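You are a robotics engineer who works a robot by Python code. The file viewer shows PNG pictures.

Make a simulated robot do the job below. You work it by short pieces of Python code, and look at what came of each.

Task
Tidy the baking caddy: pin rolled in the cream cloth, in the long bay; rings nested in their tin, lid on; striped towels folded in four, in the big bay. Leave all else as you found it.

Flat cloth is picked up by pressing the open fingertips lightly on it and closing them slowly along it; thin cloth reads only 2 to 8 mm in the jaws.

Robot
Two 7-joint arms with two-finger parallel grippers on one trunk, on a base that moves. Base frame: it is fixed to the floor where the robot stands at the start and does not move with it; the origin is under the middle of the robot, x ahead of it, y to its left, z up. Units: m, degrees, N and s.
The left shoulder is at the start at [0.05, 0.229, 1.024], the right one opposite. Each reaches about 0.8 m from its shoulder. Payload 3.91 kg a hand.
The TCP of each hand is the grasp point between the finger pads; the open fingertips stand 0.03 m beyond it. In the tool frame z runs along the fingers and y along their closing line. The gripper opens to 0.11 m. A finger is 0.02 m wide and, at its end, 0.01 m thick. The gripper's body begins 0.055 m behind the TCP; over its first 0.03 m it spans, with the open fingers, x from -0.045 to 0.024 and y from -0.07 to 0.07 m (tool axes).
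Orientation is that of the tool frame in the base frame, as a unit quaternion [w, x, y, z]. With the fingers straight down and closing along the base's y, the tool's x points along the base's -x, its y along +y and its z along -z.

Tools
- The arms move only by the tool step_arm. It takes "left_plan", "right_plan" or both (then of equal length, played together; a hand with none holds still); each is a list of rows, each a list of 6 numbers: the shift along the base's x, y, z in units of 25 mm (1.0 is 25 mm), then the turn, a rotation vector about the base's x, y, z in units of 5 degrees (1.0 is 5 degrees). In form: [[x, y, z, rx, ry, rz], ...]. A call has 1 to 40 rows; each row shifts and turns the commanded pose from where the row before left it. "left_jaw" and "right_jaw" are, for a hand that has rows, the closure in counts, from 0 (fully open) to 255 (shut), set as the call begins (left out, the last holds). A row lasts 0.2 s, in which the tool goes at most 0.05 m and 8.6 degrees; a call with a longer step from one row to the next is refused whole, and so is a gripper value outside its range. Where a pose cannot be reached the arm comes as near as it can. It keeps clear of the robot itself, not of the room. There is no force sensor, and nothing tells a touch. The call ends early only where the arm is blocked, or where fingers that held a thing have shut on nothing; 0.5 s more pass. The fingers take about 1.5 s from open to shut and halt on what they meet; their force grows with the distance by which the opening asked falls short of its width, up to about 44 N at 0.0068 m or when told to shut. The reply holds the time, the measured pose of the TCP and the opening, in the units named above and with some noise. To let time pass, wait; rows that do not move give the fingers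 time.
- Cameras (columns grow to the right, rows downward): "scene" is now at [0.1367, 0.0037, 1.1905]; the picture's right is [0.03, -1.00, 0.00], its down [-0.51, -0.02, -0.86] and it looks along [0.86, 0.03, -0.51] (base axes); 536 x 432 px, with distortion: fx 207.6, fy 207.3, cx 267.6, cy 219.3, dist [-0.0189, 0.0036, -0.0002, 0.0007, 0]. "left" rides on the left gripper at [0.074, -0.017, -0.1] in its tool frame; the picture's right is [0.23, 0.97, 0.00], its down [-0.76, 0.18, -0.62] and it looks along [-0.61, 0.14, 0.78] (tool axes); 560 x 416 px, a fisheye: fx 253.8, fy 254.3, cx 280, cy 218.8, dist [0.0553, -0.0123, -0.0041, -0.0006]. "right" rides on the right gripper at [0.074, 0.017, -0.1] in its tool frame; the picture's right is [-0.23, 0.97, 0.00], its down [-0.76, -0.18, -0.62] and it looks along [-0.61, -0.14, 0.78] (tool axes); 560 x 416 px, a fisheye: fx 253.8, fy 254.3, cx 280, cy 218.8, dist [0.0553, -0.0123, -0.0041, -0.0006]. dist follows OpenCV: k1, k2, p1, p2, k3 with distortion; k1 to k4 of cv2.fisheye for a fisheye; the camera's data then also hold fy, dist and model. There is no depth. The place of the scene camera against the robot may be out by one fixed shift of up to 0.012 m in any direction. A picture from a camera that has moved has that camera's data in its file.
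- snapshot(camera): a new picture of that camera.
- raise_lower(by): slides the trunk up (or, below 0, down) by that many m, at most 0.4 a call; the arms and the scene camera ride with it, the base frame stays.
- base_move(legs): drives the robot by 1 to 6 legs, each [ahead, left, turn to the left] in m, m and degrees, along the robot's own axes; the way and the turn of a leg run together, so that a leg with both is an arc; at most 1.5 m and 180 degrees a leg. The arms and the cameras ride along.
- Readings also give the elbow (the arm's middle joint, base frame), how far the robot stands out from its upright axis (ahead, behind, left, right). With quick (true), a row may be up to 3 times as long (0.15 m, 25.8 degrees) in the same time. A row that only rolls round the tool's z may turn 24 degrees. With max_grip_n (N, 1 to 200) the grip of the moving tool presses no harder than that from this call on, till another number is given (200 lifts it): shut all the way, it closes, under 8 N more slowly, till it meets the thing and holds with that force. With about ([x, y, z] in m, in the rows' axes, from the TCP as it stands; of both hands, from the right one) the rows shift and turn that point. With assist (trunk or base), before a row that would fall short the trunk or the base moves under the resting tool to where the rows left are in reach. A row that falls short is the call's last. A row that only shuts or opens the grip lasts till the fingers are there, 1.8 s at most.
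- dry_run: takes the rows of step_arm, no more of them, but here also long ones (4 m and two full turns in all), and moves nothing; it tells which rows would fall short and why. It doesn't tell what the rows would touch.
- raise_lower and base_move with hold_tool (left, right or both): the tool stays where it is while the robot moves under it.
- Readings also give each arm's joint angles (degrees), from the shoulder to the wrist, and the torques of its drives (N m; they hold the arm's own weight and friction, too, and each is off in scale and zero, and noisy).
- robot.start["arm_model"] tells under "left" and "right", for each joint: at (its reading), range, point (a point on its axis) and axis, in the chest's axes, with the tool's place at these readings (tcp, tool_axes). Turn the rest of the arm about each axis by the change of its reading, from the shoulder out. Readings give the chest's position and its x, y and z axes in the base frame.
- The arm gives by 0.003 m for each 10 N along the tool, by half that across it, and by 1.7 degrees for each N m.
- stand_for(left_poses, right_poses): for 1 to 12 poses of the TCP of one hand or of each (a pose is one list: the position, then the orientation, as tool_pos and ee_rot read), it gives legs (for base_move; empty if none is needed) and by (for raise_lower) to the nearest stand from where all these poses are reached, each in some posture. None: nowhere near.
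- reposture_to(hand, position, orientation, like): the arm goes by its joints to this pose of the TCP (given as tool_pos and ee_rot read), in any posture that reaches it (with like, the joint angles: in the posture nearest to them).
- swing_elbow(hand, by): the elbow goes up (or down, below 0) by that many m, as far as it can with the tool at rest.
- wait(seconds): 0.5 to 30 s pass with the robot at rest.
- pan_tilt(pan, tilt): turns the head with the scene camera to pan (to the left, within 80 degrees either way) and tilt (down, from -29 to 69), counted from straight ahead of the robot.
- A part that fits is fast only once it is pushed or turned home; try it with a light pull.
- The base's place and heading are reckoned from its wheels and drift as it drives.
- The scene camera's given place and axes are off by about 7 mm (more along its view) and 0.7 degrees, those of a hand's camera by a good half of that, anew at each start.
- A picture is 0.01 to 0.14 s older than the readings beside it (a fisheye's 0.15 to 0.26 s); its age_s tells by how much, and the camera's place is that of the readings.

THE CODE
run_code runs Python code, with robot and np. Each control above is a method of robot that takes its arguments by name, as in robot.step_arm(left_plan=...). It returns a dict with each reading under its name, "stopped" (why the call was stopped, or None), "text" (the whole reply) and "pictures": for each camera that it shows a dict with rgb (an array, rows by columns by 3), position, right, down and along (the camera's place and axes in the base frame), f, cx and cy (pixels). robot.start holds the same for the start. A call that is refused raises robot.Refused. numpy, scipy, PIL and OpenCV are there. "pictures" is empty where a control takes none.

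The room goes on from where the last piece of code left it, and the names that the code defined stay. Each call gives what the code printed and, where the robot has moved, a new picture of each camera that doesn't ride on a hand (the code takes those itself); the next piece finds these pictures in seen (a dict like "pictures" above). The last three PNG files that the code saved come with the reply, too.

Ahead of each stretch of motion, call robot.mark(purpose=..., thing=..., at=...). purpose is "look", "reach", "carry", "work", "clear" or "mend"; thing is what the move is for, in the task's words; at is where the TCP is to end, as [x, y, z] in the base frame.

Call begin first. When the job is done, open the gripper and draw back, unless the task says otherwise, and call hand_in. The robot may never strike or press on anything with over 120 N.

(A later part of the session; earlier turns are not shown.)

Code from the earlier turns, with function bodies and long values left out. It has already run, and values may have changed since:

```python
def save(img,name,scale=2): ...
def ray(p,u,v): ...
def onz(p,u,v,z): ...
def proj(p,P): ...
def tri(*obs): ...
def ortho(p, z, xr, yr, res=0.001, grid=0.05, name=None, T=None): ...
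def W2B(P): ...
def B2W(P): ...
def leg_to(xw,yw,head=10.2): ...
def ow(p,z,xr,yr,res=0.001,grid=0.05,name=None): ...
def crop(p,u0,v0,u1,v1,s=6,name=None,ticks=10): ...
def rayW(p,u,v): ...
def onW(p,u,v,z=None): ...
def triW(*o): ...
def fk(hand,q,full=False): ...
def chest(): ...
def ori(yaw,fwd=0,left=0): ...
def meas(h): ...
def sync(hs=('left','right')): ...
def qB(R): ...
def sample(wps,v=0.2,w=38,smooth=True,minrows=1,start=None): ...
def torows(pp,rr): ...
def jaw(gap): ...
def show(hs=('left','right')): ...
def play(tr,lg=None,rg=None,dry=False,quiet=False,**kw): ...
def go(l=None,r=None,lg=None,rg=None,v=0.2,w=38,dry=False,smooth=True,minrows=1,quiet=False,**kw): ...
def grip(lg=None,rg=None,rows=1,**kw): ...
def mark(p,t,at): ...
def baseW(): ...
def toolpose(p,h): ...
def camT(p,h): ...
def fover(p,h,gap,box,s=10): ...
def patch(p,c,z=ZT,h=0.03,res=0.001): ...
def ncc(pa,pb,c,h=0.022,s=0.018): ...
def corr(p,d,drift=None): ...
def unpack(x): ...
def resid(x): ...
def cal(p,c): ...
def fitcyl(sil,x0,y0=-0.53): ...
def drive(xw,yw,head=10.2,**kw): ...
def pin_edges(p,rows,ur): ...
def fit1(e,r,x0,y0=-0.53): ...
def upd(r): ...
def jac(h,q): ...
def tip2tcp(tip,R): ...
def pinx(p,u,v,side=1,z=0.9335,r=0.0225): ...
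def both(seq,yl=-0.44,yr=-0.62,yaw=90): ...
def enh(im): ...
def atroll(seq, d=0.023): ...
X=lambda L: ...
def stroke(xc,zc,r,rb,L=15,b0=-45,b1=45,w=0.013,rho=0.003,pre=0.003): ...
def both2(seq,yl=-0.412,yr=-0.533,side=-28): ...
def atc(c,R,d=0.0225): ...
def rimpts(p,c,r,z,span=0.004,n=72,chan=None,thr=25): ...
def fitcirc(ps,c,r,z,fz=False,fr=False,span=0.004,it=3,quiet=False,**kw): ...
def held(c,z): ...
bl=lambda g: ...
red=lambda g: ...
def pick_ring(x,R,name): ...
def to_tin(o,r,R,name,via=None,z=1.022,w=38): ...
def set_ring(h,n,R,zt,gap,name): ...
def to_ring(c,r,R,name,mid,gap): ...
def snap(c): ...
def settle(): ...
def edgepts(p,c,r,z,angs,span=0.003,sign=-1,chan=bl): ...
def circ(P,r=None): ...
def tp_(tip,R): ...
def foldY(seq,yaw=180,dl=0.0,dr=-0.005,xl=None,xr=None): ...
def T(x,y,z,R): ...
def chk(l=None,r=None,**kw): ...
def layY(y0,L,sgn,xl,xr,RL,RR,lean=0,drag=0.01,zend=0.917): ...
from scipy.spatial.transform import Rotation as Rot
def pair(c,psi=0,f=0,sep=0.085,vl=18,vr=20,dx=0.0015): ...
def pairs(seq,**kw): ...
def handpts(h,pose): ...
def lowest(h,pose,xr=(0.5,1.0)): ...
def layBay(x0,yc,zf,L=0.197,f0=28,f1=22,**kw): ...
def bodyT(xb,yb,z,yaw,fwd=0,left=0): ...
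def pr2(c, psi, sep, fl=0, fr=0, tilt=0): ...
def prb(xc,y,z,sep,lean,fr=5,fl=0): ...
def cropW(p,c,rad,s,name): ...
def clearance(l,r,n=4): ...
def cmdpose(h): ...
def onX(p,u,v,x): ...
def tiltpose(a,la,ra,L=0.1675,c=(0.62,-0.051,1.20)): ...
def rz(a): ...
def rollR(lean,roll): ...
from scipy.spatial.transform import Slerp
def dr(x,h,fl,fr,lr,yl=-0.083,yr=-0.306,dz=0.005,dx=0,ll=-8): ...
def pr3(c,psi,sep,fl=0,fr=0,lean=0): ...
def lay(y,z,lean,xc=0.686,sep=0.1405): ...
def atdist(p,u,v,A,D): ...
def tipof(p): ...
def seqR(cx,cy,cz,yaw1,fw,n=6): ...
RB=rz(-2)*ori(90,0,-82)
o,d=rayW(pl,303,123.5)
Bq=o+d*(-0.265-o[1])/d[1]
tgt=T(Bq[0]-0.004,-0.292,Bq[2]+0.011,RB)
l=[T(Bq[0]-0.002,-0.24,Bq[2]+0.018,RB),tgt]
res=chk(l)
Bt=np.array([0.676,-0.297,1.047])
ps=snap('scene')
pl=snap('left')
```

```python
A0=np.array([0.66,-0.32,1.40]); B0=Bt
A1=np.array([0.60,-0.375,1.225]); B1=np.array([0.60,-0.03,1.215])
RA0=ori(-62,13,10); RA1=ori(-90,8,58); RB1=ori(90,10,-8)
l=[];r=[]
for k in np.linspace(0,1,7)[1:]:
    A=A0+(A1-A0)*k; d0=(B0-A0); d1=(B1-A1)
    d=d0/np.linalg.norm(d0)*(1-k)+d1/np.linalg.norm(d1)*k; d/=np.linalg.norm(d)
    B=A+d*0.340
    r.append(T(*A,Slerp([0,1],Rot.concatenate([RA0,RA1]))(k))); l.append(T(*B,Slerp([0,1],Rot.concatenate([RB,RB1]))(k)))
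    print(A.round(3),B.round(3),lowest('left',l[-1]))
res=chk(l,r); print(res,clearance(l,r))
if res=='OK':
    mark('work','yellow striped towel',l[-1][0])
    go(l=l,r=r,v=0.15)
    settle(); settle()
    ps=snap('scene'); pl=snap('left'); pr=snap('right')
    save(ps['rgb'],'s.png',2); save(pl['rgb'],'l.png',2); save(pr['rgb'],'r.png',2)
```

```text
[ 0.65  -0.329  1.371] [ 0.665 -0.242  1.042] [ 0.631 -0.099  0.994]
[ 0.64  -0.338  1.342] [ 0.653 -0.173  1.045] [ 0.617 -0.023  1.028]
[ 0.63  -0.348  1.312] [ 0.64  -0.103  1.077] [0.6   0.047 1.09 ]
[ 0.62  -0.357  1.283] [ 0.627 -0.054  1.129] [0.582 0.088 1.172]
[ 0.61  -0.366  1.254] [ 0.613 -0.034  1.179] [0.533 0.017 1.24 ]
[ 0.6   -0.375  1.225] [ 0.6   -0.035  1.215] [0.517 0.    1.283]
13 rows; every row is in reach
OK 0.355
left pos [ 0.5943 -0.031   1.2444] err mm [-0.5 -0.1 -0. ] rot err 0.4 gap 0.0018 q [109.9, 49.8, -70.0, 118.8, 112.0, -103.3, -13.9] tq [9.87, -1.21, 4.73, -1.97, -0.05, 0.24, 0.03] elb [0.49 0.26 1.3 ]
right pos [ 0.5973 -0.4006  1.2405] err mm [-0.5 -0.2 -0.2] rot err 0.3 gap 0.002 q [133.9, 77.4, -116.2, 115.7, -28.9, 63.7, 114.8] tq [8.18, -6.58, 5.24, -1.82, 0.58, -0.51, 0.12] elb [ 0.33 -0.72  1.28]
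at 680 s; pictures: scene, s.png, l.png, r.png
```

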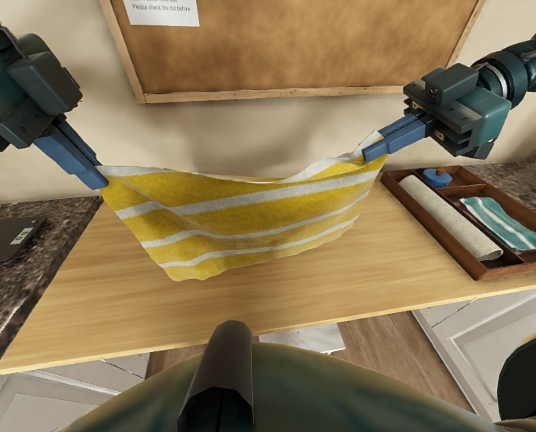

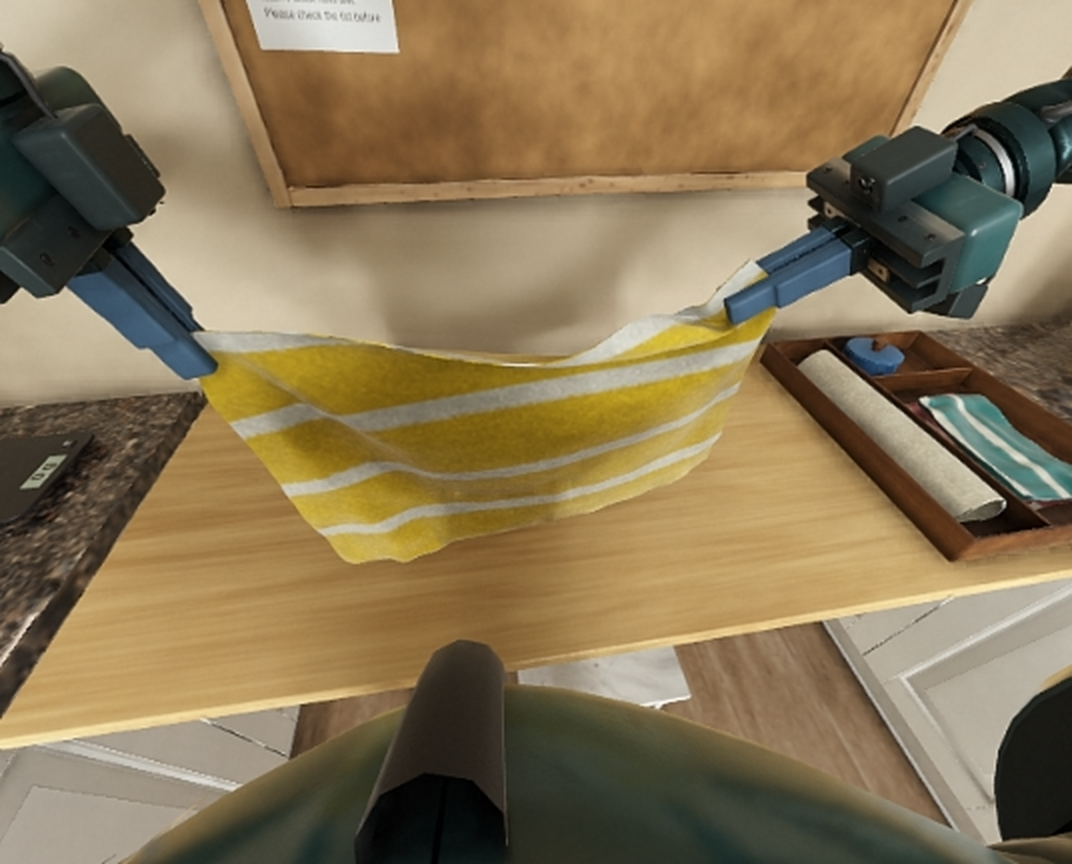

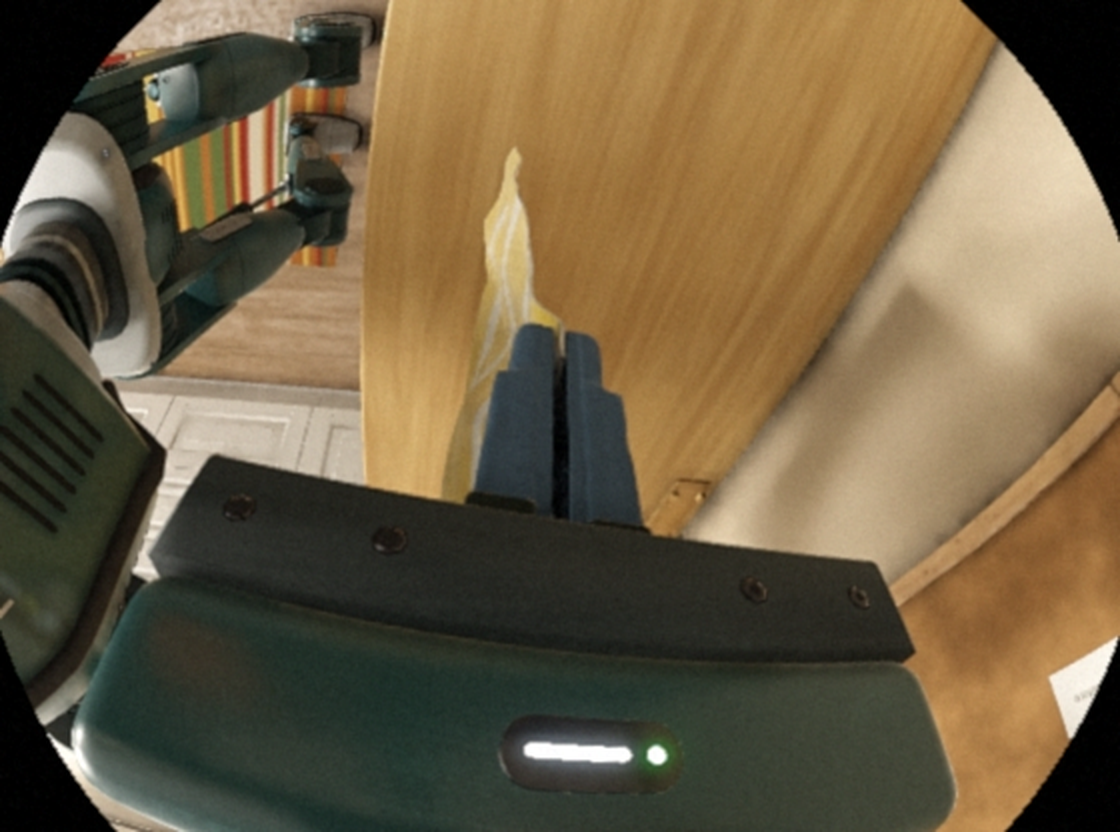

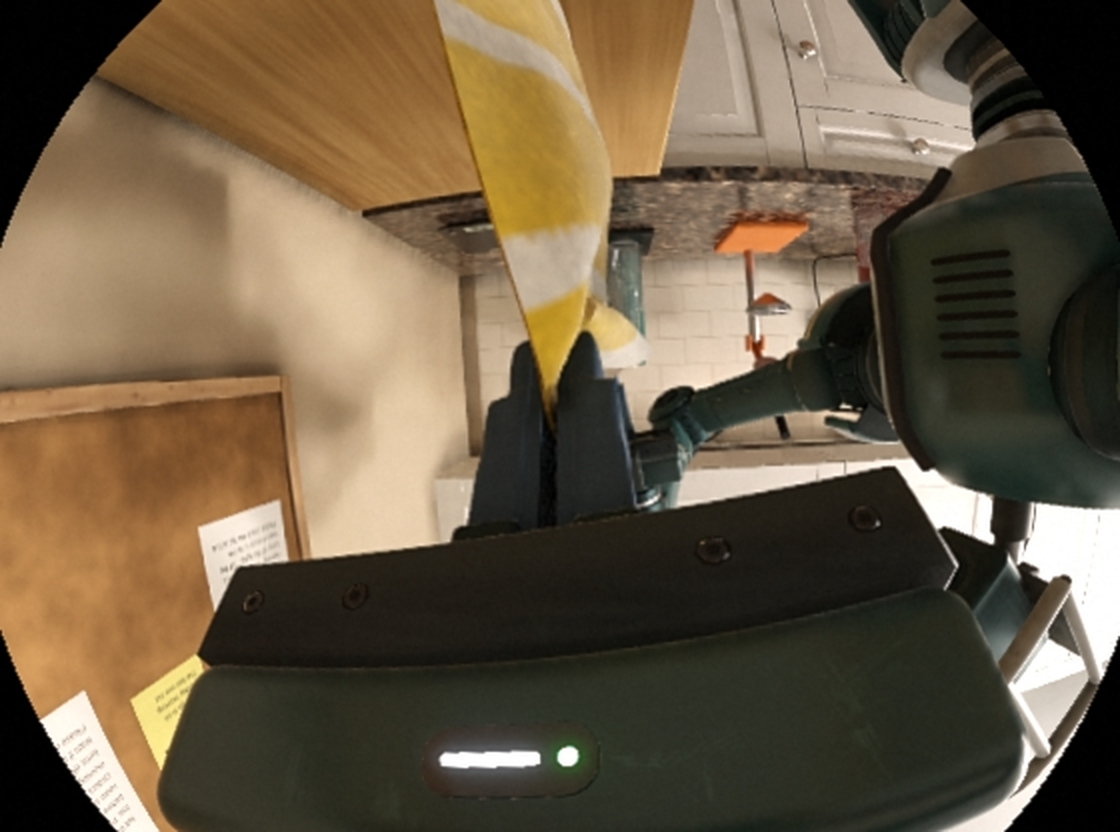

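```python
ps=snap('scene'); pl=snap('left'); pr=snap('right')
crop(ps,90,110,410,300,3,'s.png')
print(triW((ps,172,278),(pl,258,74)))
for x in (0.60,0.62,0.64,0.66): print(onX(ps,355,226,x).round(3),onX(ps,360,217,x).round(3),onX(ps,275,260,x).round(3))
```

```text
(array([ 0.6075, -0.0439,  0.9692]), [0.0009, 0.0009])
[ 0.6   -0.416  1.07 ] [ 0.6   -0.419  1.093] [ 0.6   -0.261  0.993]
[ 0.62  -0.434  1.046] [ 0.62  -0.436  1.072] [ 0.62  -0.265  0.963]
[ 0.64  -0.451  1.022] [ 0.64  -0.454  1.05 ] [ 0.64  -0.27   0.933]
[ 0.66  -0.468  0.999] [ 0.66  -0.471  1.028] [ 0.66  -0.275  0.903]
at 680 s; pictures: s.png
```

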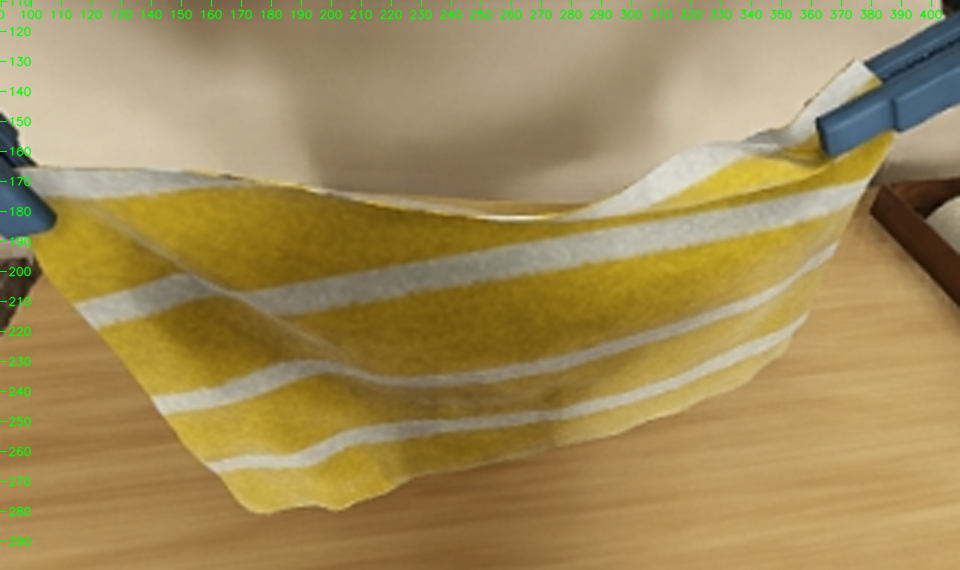

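```python
l=[T(0.575,-0.027,1.195,ori(90,8,-6)),T(0.55,-0.022,1.178,ori(90,5,-4))]
r=[T(0.575,-0.378,1.207,ori(-90,4,72)),T(0.55,-0.381,1.192,ori(-90,0,86))]
res=chk(l,r); print(res,lowest('right',r[-1],xr=(0.3,1)))
if res=='OK':
    mark('work','yellow striped towel, first fold',l[-1][0])
    go(l=l,r=r,v=0.06,w=25)
    settle(); settle()
    ps=snap('scene'); pl=snap('left'); pr=snap('right')
    crop(ps,50,110,460,340,2,'s.png'); save(pl['rgb'],'l.png',2); save(pr['rgb'],'r.png',2)
```

```text
6 rows; every row is in reach
OK [ 0.553 -0.505  1.106]
left pos [ 0.5471 -0.0202  1.2071] err mm [-0.3 -0.3 -0.7] rot err 0.0 gap 0.0018 q [109.1, 53.5, -72.0, 128.8, 116.4, -102.9, -7.7] tq [9.15, -1.51, 4.55, -2.24, -0.07, -0.1, 0.01] elb [0.48 0.27 1.3 ]
right pos [ 0.5499 -0.4105  1.194 ] err mm [-0.1  0.5 -0.1] rot err 0.1 gap 0.002 q [119.8, 91.8, -122.7, 122.2, -5.9, 60.9, 90.0] tq [5.17, -4.66, 5.02, 0.18, 0.84, -0.16, 0.14] elb [ 0.28 -0.73  1.22]
at 684 s; pictures: scene, s.png, l.png, r.png
```

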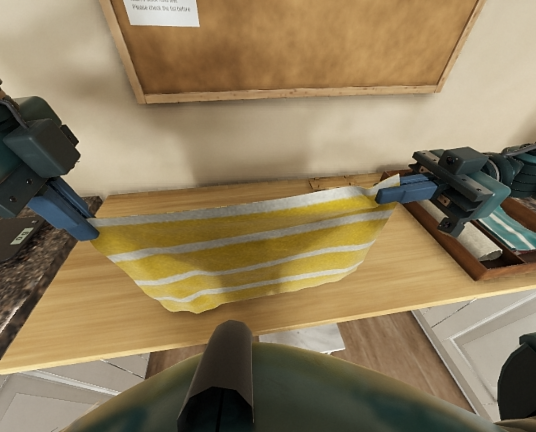

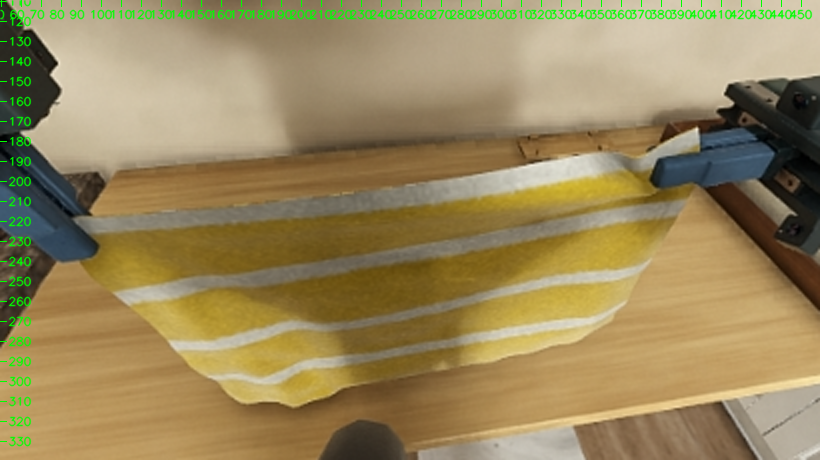

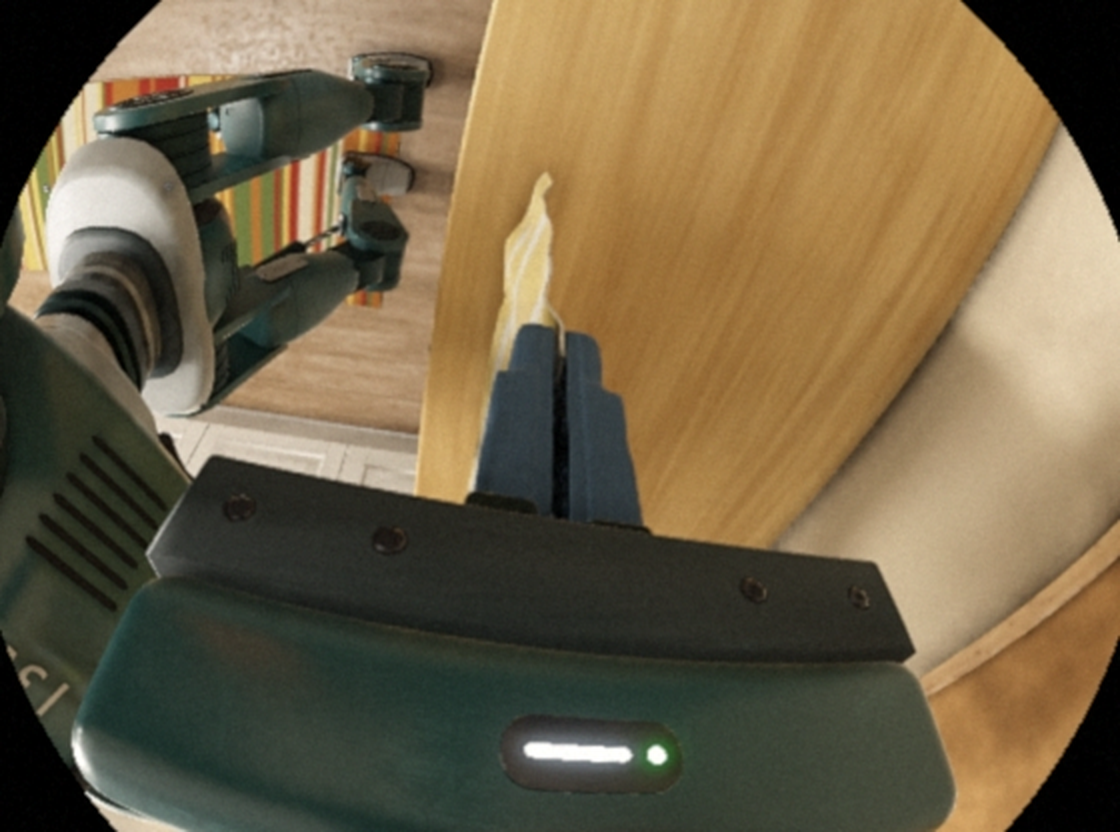

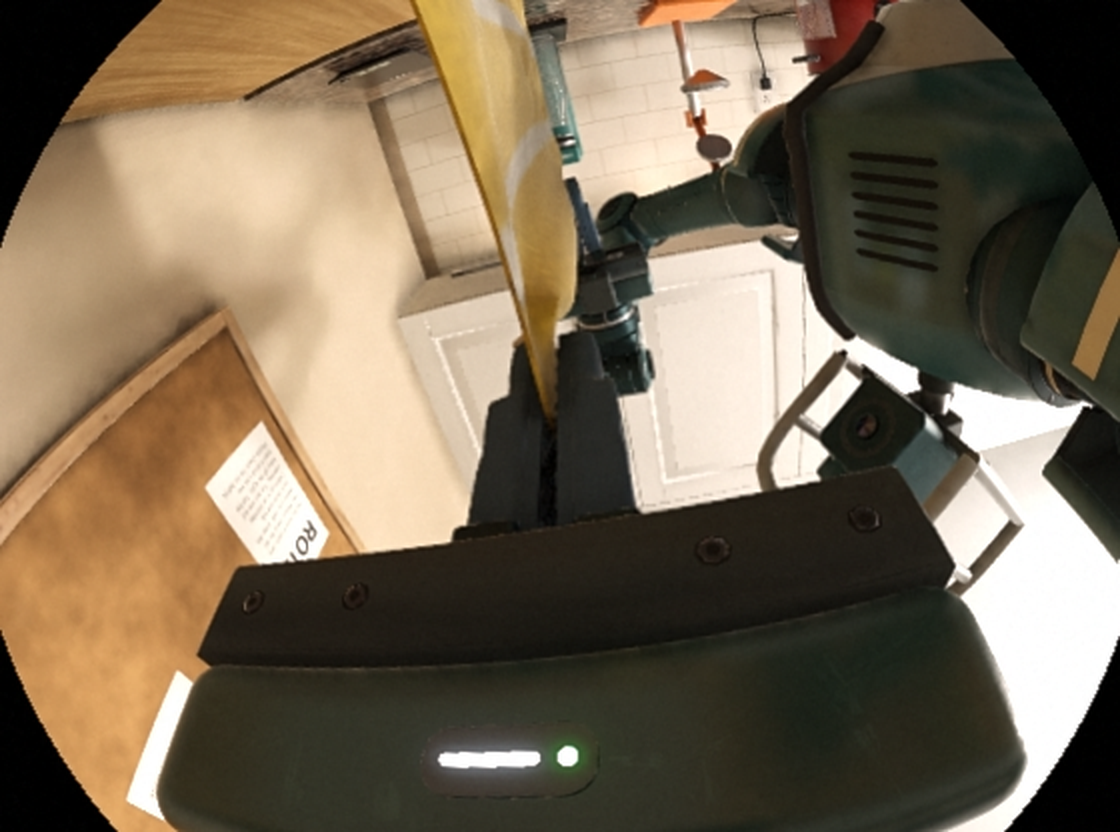

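```python
ps=snap('scene'); pl=snap('left'); pr=snap('right')
crop(ps,300,170,420,300,7,'s.png')
print(triW((ps,170,310),(pl,273,86)))
A=np.array([0.55,-0.381,1.192])
for D in (0.25,0.26,0.27): print(atdist(ps,356,271,A,D))
print(triW((ps,375,240),(pr,240,90)),triW((ps,388,214),(pr,256,135)))
```

```text
(array([ 0.5627, -0.0307,  0.9198]), [0.0009, 0.0009])
([array([ 0.383, -0.234,  1.307]), array([ 0.569, -0.442,  0.95 ])], np.float64(0.0512))
([array([ 0.378, -0.229,  1.315]), array([ 0.574, -0.447,  0.942])], np.float64(0.0563))
([array([ 0.374, -0.224,  1.324]), array([ 0.578, -0.452,  0.933])], np.float64(0.0616))
(array([ 0.5412, -0.4038,  1.1237]), [0.0152, 0.0152]) (array([ 0.5484, -0.4185,  1.1507]), [0.0011, 0.0011])
at 684 s; pictures: s.png
```

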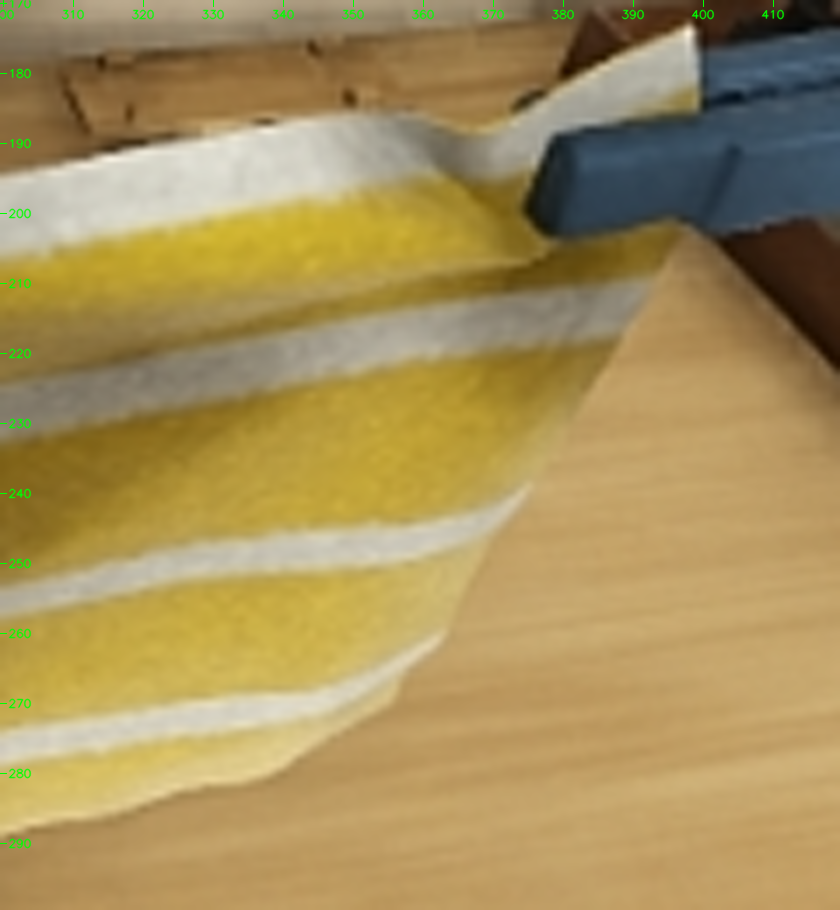

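```python
def Rq(fwd,lam,pitch): return Rot.from_euler('x',-pitch,degrees=True)*ori(-90,fwd,lam)
for a in [(90,105,30),(75,100,30),(60,95,30),(60,95,35),(75,100,35),(75,100,40),(90,100,40)]:
    R_=Rq(*a); print(a,R_.apply([0,0,1]).round(2),lowest('right',T(0.585,-0.385,0.94,R_),xr=(0.49,1)))
def dy(x,h,fl,Rr_,dz=0.0,yl=-0.022,yr=-0.381,dx=0.0): return T(x,yl,0.909+h,ori(90,fl,-3)),T(x+dx,yr,0.909+h+dz,Rr_)
path=[(0.556,0.249,4,Rq(0,86,0),-0.003),(0.61,0.232,3,Rq(-3,86,0),-0.003),(0.675,0.175,3,Rq(-8,86,2),0.003),(0.735,0.118,5,Rq(-5,86,6),0.007)]
ps_=[dy(*p) for p in path]; l=[p[0] for p in ps_]; r=[p[1] for p in ps_]
print(chk(l,r),[lowest('right',q) for q in r])
path2=[(0.705,0.105,12,Rq(20,88,10),0.008),(0.655,0.07,22,Rq(45,92,22),0.010),(0.612,0.032,28,Rq(68,98,33),0.015),(0.592,0.016,28,Rq(75,100,38),0.016)]
ps2=[dy(*p) for p in path2]
print(chk(l+[p[0] for p in ps2],r+[p[1] for p in ps2]),[lowest('right',p[1]) for p in ps2])
```

```text
(90, 105, 30) [-0.26  0.84 -0.48] [ 0.63  -0.486  0.917]
(75, 100, 30) [-0.17  0.88 -0.45] [ 0.604 -0.493  0.913]
(60, 95, 30) [-0.08  0.88 -0.46] [ 0.577 -0.495  0.915]
(60, 95, 35) [-0.08  0.84 -0.54] [ 0.577 -0.496  0.925]
(75, 100, 35) [-0.17  0.83 -0.53] [ 0.604 -0.495  0.922]
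(75, 100, 40) [-0.17  0.78 -0.6 ] [ 0.604 -0.496  0.932]
(90, 100, 40) [-0.17  0.75 -0.63] [ 0.623 -0.491  0.938]
9 rows; every row is in reach
OK [array([ 0.559, -0.505,  1.069]), array([ 0.609, -0.505,  1.052]), array([ 0.666, -0.508,  1.006]), array([ 0.731, -0.514,  0.962])]
20 rows; every row is in reach
OK [array([ 0.701, -0.517,  0.947]), array([ 0.698, -0.523,  0.943]), array([ 0.619, -0.491,  0.934]), array([ 0.611, -0.491,  0.929])]
at 684 s; pictures: scene
```

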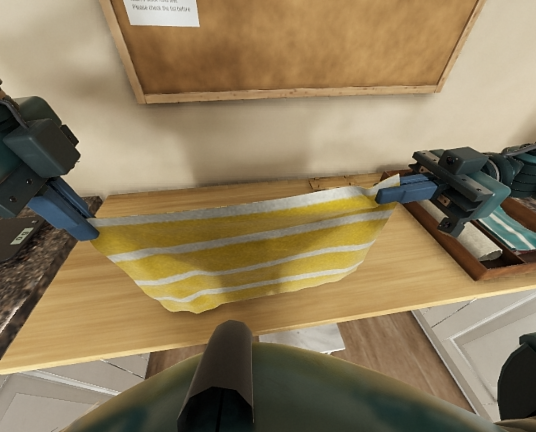

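```python
mark('work','yellow striped towel, first fold',l[-1][0])
go(l=l,r=r,v=[0.06,0.08,0.11,0.11])
settle()
ps=snap('scene'); pl=snap('left'); pr=snap('right')
crop(ps,100,130,420,340,3,'s.png'); ow(ps,0.911,(0.48,0.80),(-0.50,0.04),res=0.0006,name='o.png'); save(pl['rgb'],'l.png',2)
```

```text
left pos [ 0.7318 -0.0208  1.0569] err mm [-0.6 -0.4  0.1] rot err 0.1 gap 0.0018 q [90.2, 42.9, -86.1, 98.2, 88.2, -88.7, -33.2] tq [14.71, 0.91, 6.41, 0.44, -0.16, -0.25, 0.03] elb [0.54 0.23 1.22]
right pos [ 0.7353 -0.41    1.0397] err mm [0.1 0.6 0.5] rot err 0.3 gap 0.002 q [91.4, 50.9, -122.4, 72.5, 10.5, 70.6, 67.3] tq [13.24, 0.58, 4.18, -1.64, 0.8, 0.36, -0.01] elb [ 0.48 -0.65  1.22]
at 688 s; pictures: scene, s.png, o.png, l.png
```

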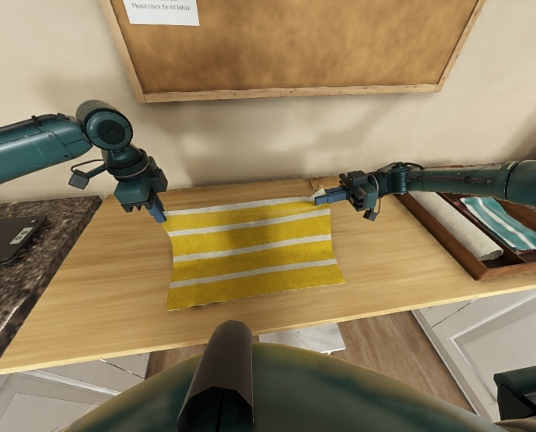

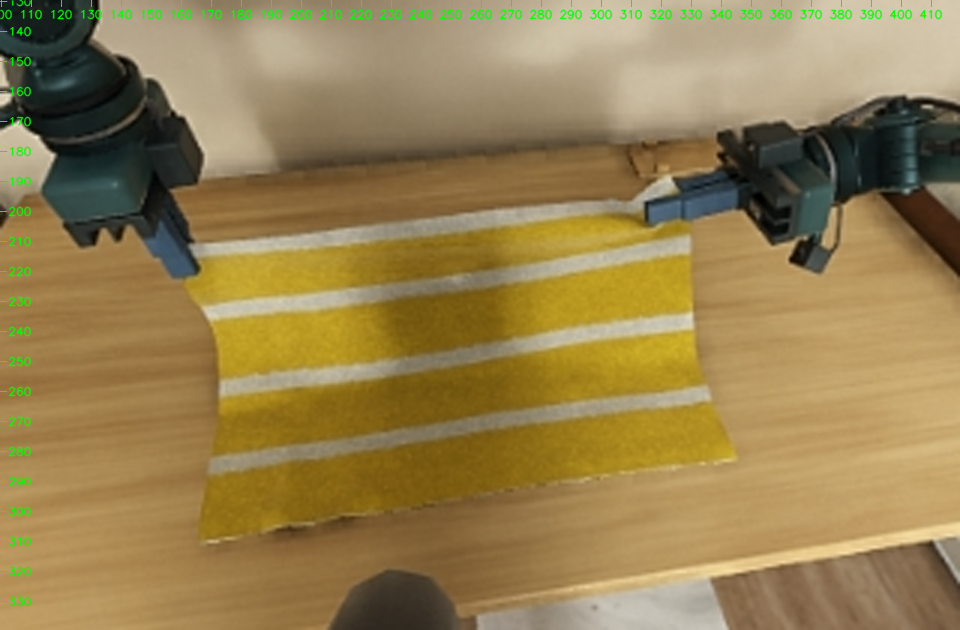

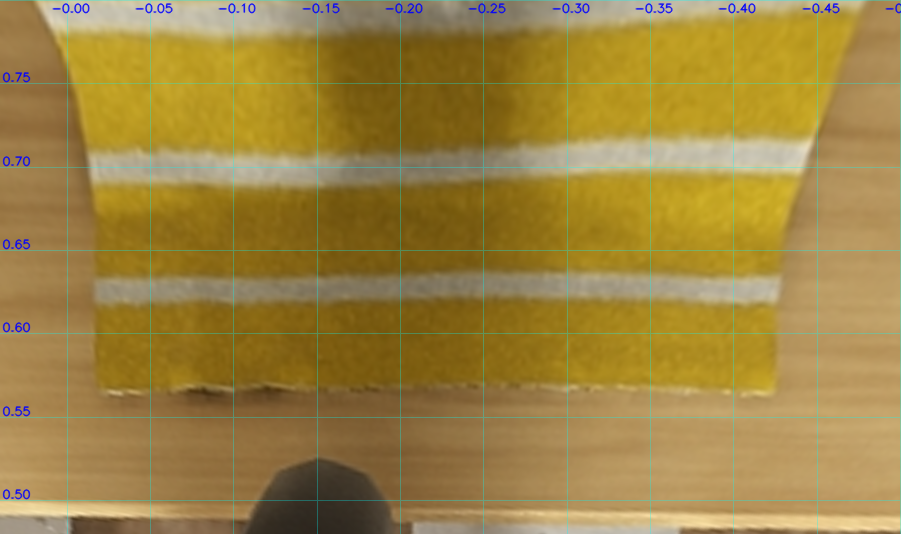

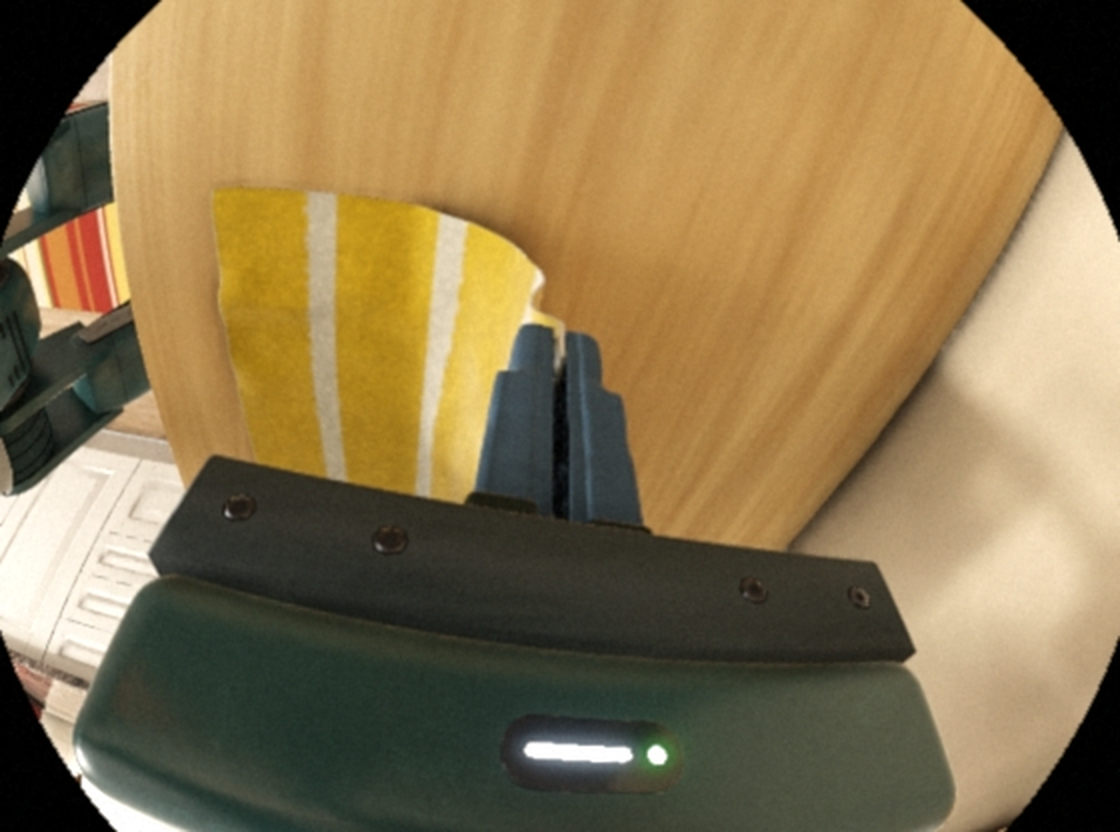

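```python
cL=onW(pl,107,94,0.911); print(cL.round(4),onW(pl,160,97,0.911).round(4))
yl=cL[1]-0.008; yr=yl-0.360; print(yl,yr)
path2=[(0.708,0.108,12,Rq(20,88,10),0.008),(0.66,0.076,22,Rq(45,92,22),0.010),(0.618,0.036,28,Rq(68,98,33),0.013)]
ps2=[dy(*p,yl=yl,yr=yr) for p in path2]; l=[p[0] for p in ps2]; r=[p[1] for p in ps2]
res=chk(l,r); print(res,[lowest('right',q) for q in r])
if res=='OK':
    mark('work','yellow striped towel, first fold',l[-1][0])
    go(l=l,r=r,v=0.09)
    settle()
    ps=snap('scene'); pl=snap('left'); pr=snap('right')
    crop(ps,100,180,420,340,3,'s.png'); save(pl['rgb'],'l.png',2); save(pr['rgb'],'r.png',2)
```

```text
[ 0.57   -0.0228  0.911 ] [ 0.628  -0.0224  0.911 ]
-0.03077838930346141 -0.39077838930346137
13 rows; every row is in reach
OK [array([ 0.704, -0.527,  0.95 ]), array([ 0.703, -0.533,  0.949]), array([ 0.625, -0.501,  0.936])]
left pos [ 0.6039 -0.0295  0.9708] err mm [-0.  -0.3 -0.7] rot err 0.4 gap 0.0018 q [77.3, 54.8, -98.2, 139.3, 43.1, -80.6, 1.2] tq [9.92, 0.8, 4.82, 1.76, -0.26, -0.1, -0.05] elb [0.49 0.28 1.18]
right pos [ 0.6224 -0.4169  0.973 ] err mm [ 0.5 -0.4  0.1] rot err 0.2 gap 0.002 q [89.8, 65.5, -119.3, 96.8, -22.5, 58.3, 8.6] tq [10.77, 0.0, 5.32, 0.48, 0.66, 0.06, 0.06] elb [ 0.41 -0.7   1.21]
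at 692 s; pictures: scene, s.png, l.png, r.png
```

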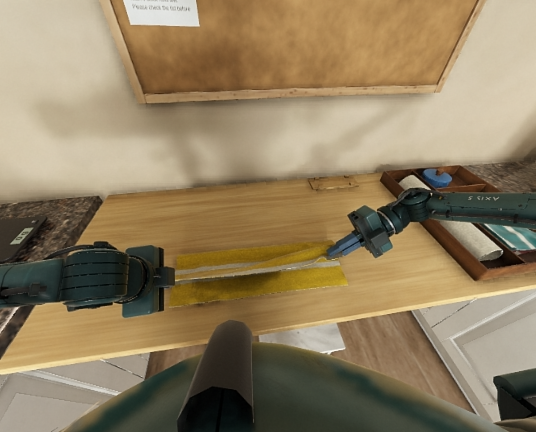

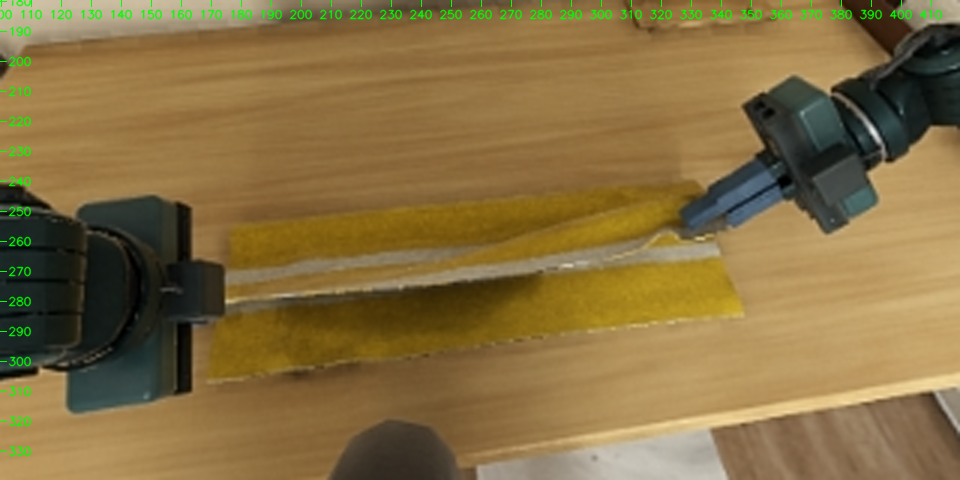

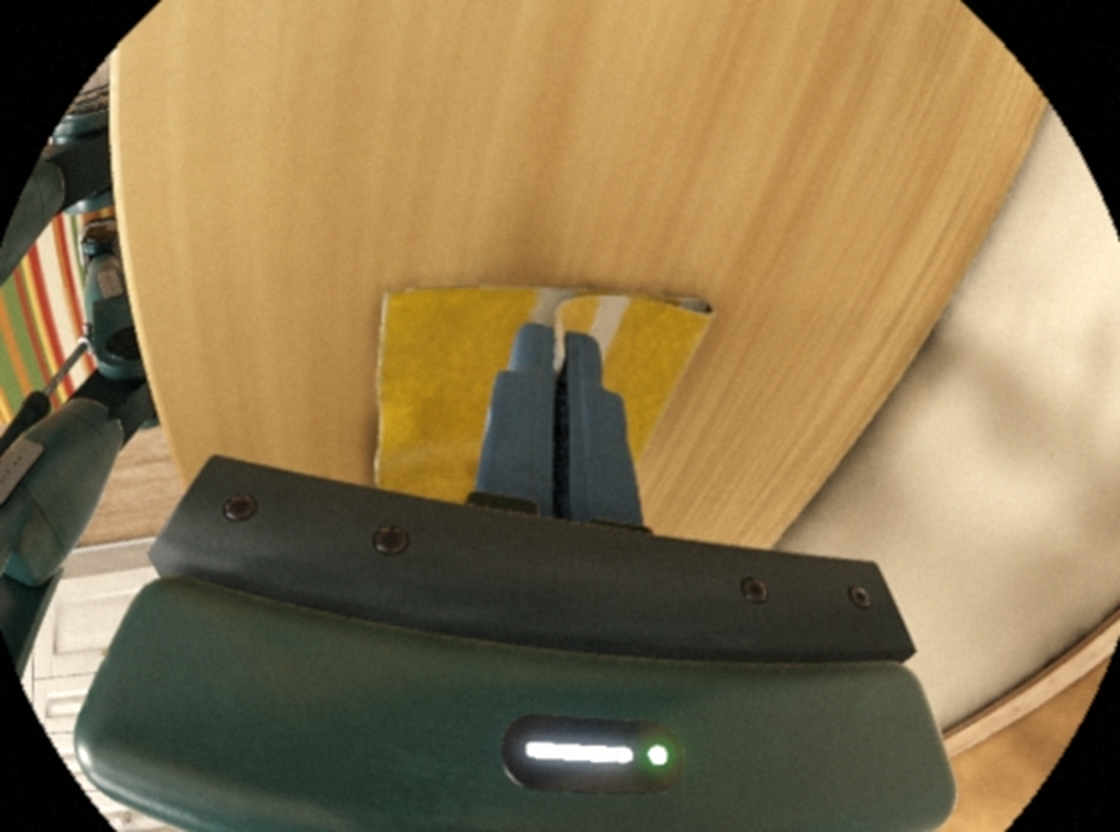

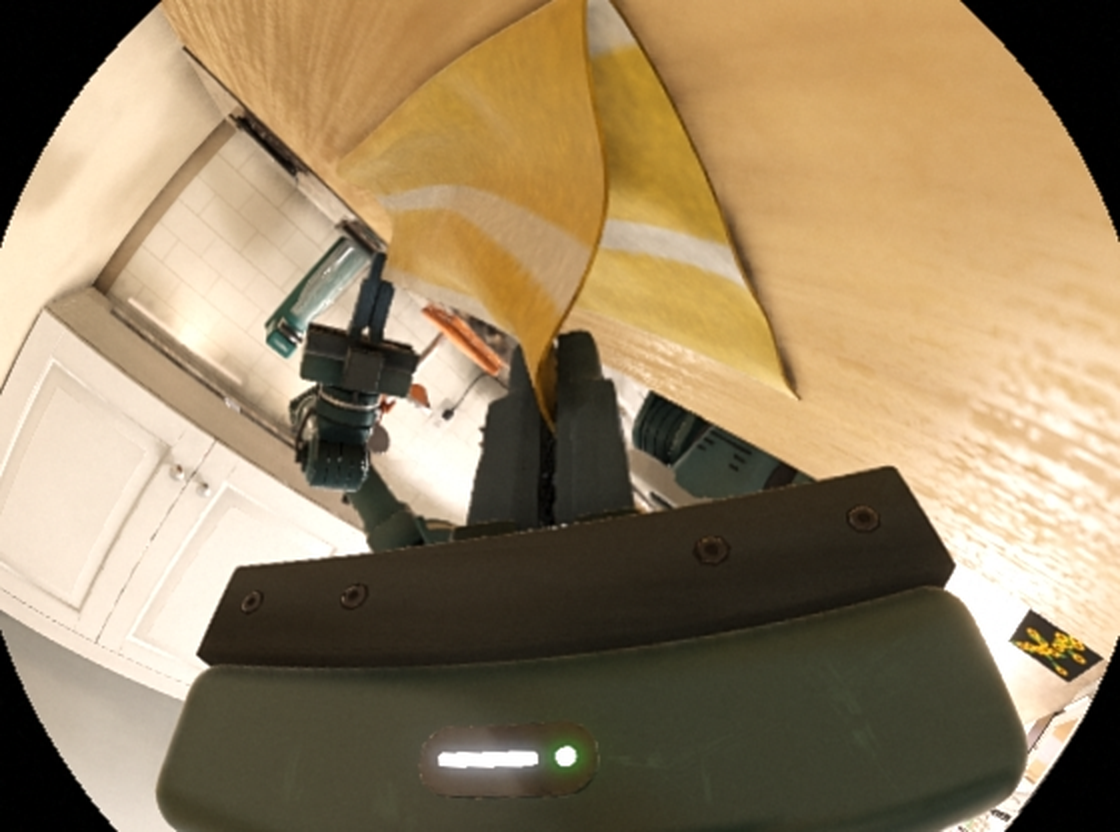

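```python
print('L corner',onW(pl,192,147,0.911).round(4),'fold',onW(pl,356,156,0.917).round(4),'s3',onW(pl,269,145,0.911).round(4),onW(pl,281,145,0.911).round(4))
print('R corner',onW(pr,399,199,0.912).round(4),'s3',onW(pr,372,140,0.912).round(4),onW(pr,364,121,0.912).round(4),'s2',onW(pr,319,22,0.912).round(4))
print('scene',[onW(ps,u,v,0.917).round(3) for u,v in [(176.5,254),(250,247.5),(331,239.5)]],[onW(ps,u,v,0.911).round(3) for u,v in [(169,306.5),(250,297),(347,285)]])
crop(pl,260,120,380,200,8,'l.png'); crop(pr,240,0,420,220,4,'r.png')
```

```text
L corner [ 0.5755 -0.0261  0.911 ] fold [ 0.7144 -0.0332  0.917 ] s3 [ 0.6289 -0.0267  0.911 ] [ 0.6386 -0.0268  0.911 ]
R corner [ 0.5645 -0.4269  0.912 ] s3 [ 0.6161 -0.4267  0.912 ] [ 0.6293 -0.4279  0.912 ] s2 [ 0.6819 -0.4354  0.912 ]
scene [array([ 0.711, -0.023,  0.917]), array([ 0.701, -0.214,  0.917]), array([ 0.692, -0.439,  0.917])] [array([ 0.574, -0.024,  0.911]), array([ 0.567, -0.2  ,  0.911]), array([ 0.558, -0.426,  0.911])]
at 692 s; pictures: l.png, r.png
```

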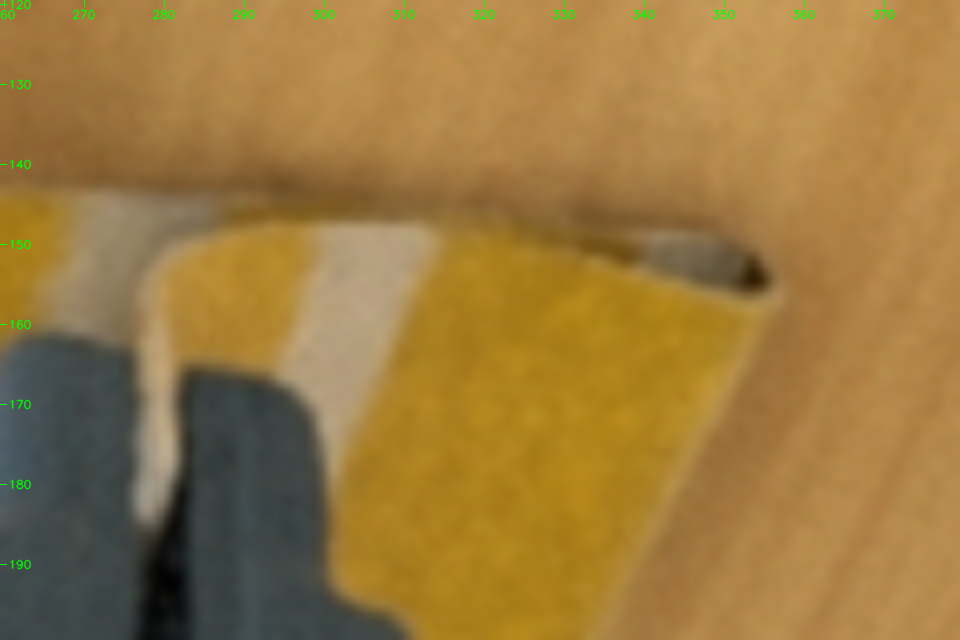

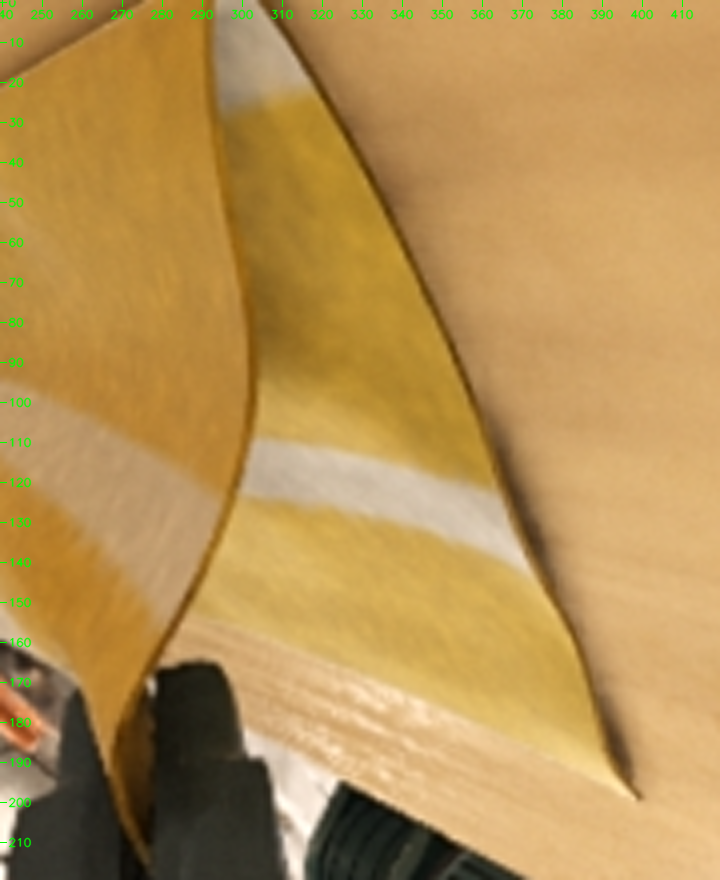

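```python
Re=Rq(75,100,38)
l1=[T(0.608,yl,0.933,ori(90,28,-1)),T(0.600,yl,0.925,ori(90,27,1))]
r1=[T(0.604,yr-0.001,0.948,Rq(72,99,36)),T(0.593,yr-0.002,0.940,Re)]
l2=[T(0.599,yl+0.017,0.927,ori(90,23,4)),T(0.598,yl+0.038,0.936,ori(92,18,6))]
r2=[T(0.596,yr-0.024,0.946,Re),T(0.60,yr-0.052,0.96,Re)]
res=chk(l1+l2,r1+r2); print(res,lowest('right',r1[-1]))
if res=='OK':
    mark('work','yellow striped towel, first fold',l1[-1][0])
    go(l=l1,r=r1,v=0.05,quiet=True)
    mark('clear','yellow striped towel',l2[-1][0])
    grip(lg=0.018,rg=0.016,quiet=True)
    go(l=l2,r=r2,v=0.06)
    settle()
    ps=snap('scene'); pl=snap('left'); pr=snap('right')
    crop(ps,100,180,420,340,3,'s.png'); ow(ps,0.914,(0.50,0.78),(-0.48,0.04),res=0.0005,name='o.png'); save(pr['rgb'],'r.png',2)
```

```text
5 rows; every row is in reach
OK [ 0.612 -0.503  0.928]
left pos [0.5896 0.0037 0.9644] err mm [ 0.8 -0.4  0. ] rot err 0.3 gap 0.0178 q [78.2, 55.4, -97.1, 137.1, 54.5, -88.3, -0.8] tq [9.13, 0.53, 4.21, 1.99, -0.33, -0.24, 0.12] elb [0.48 0.28 1.18]
right pos [ 0.6055 -0.4673  0.9775] err mm [ 0.5 -0.4  0.4] rot err 0.2 gap 0.016 q [92.7, 71.5, -119.1, 96.4, -30.6, 65.9, 5.3] tq [9.19, -1.71, 4.87, -0.26, 0.73, 0.14, -0.01] elb [ 0.38 -0.71  1.22]
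at 696 s; pictures: scene, s.png, o.png, r.png
```

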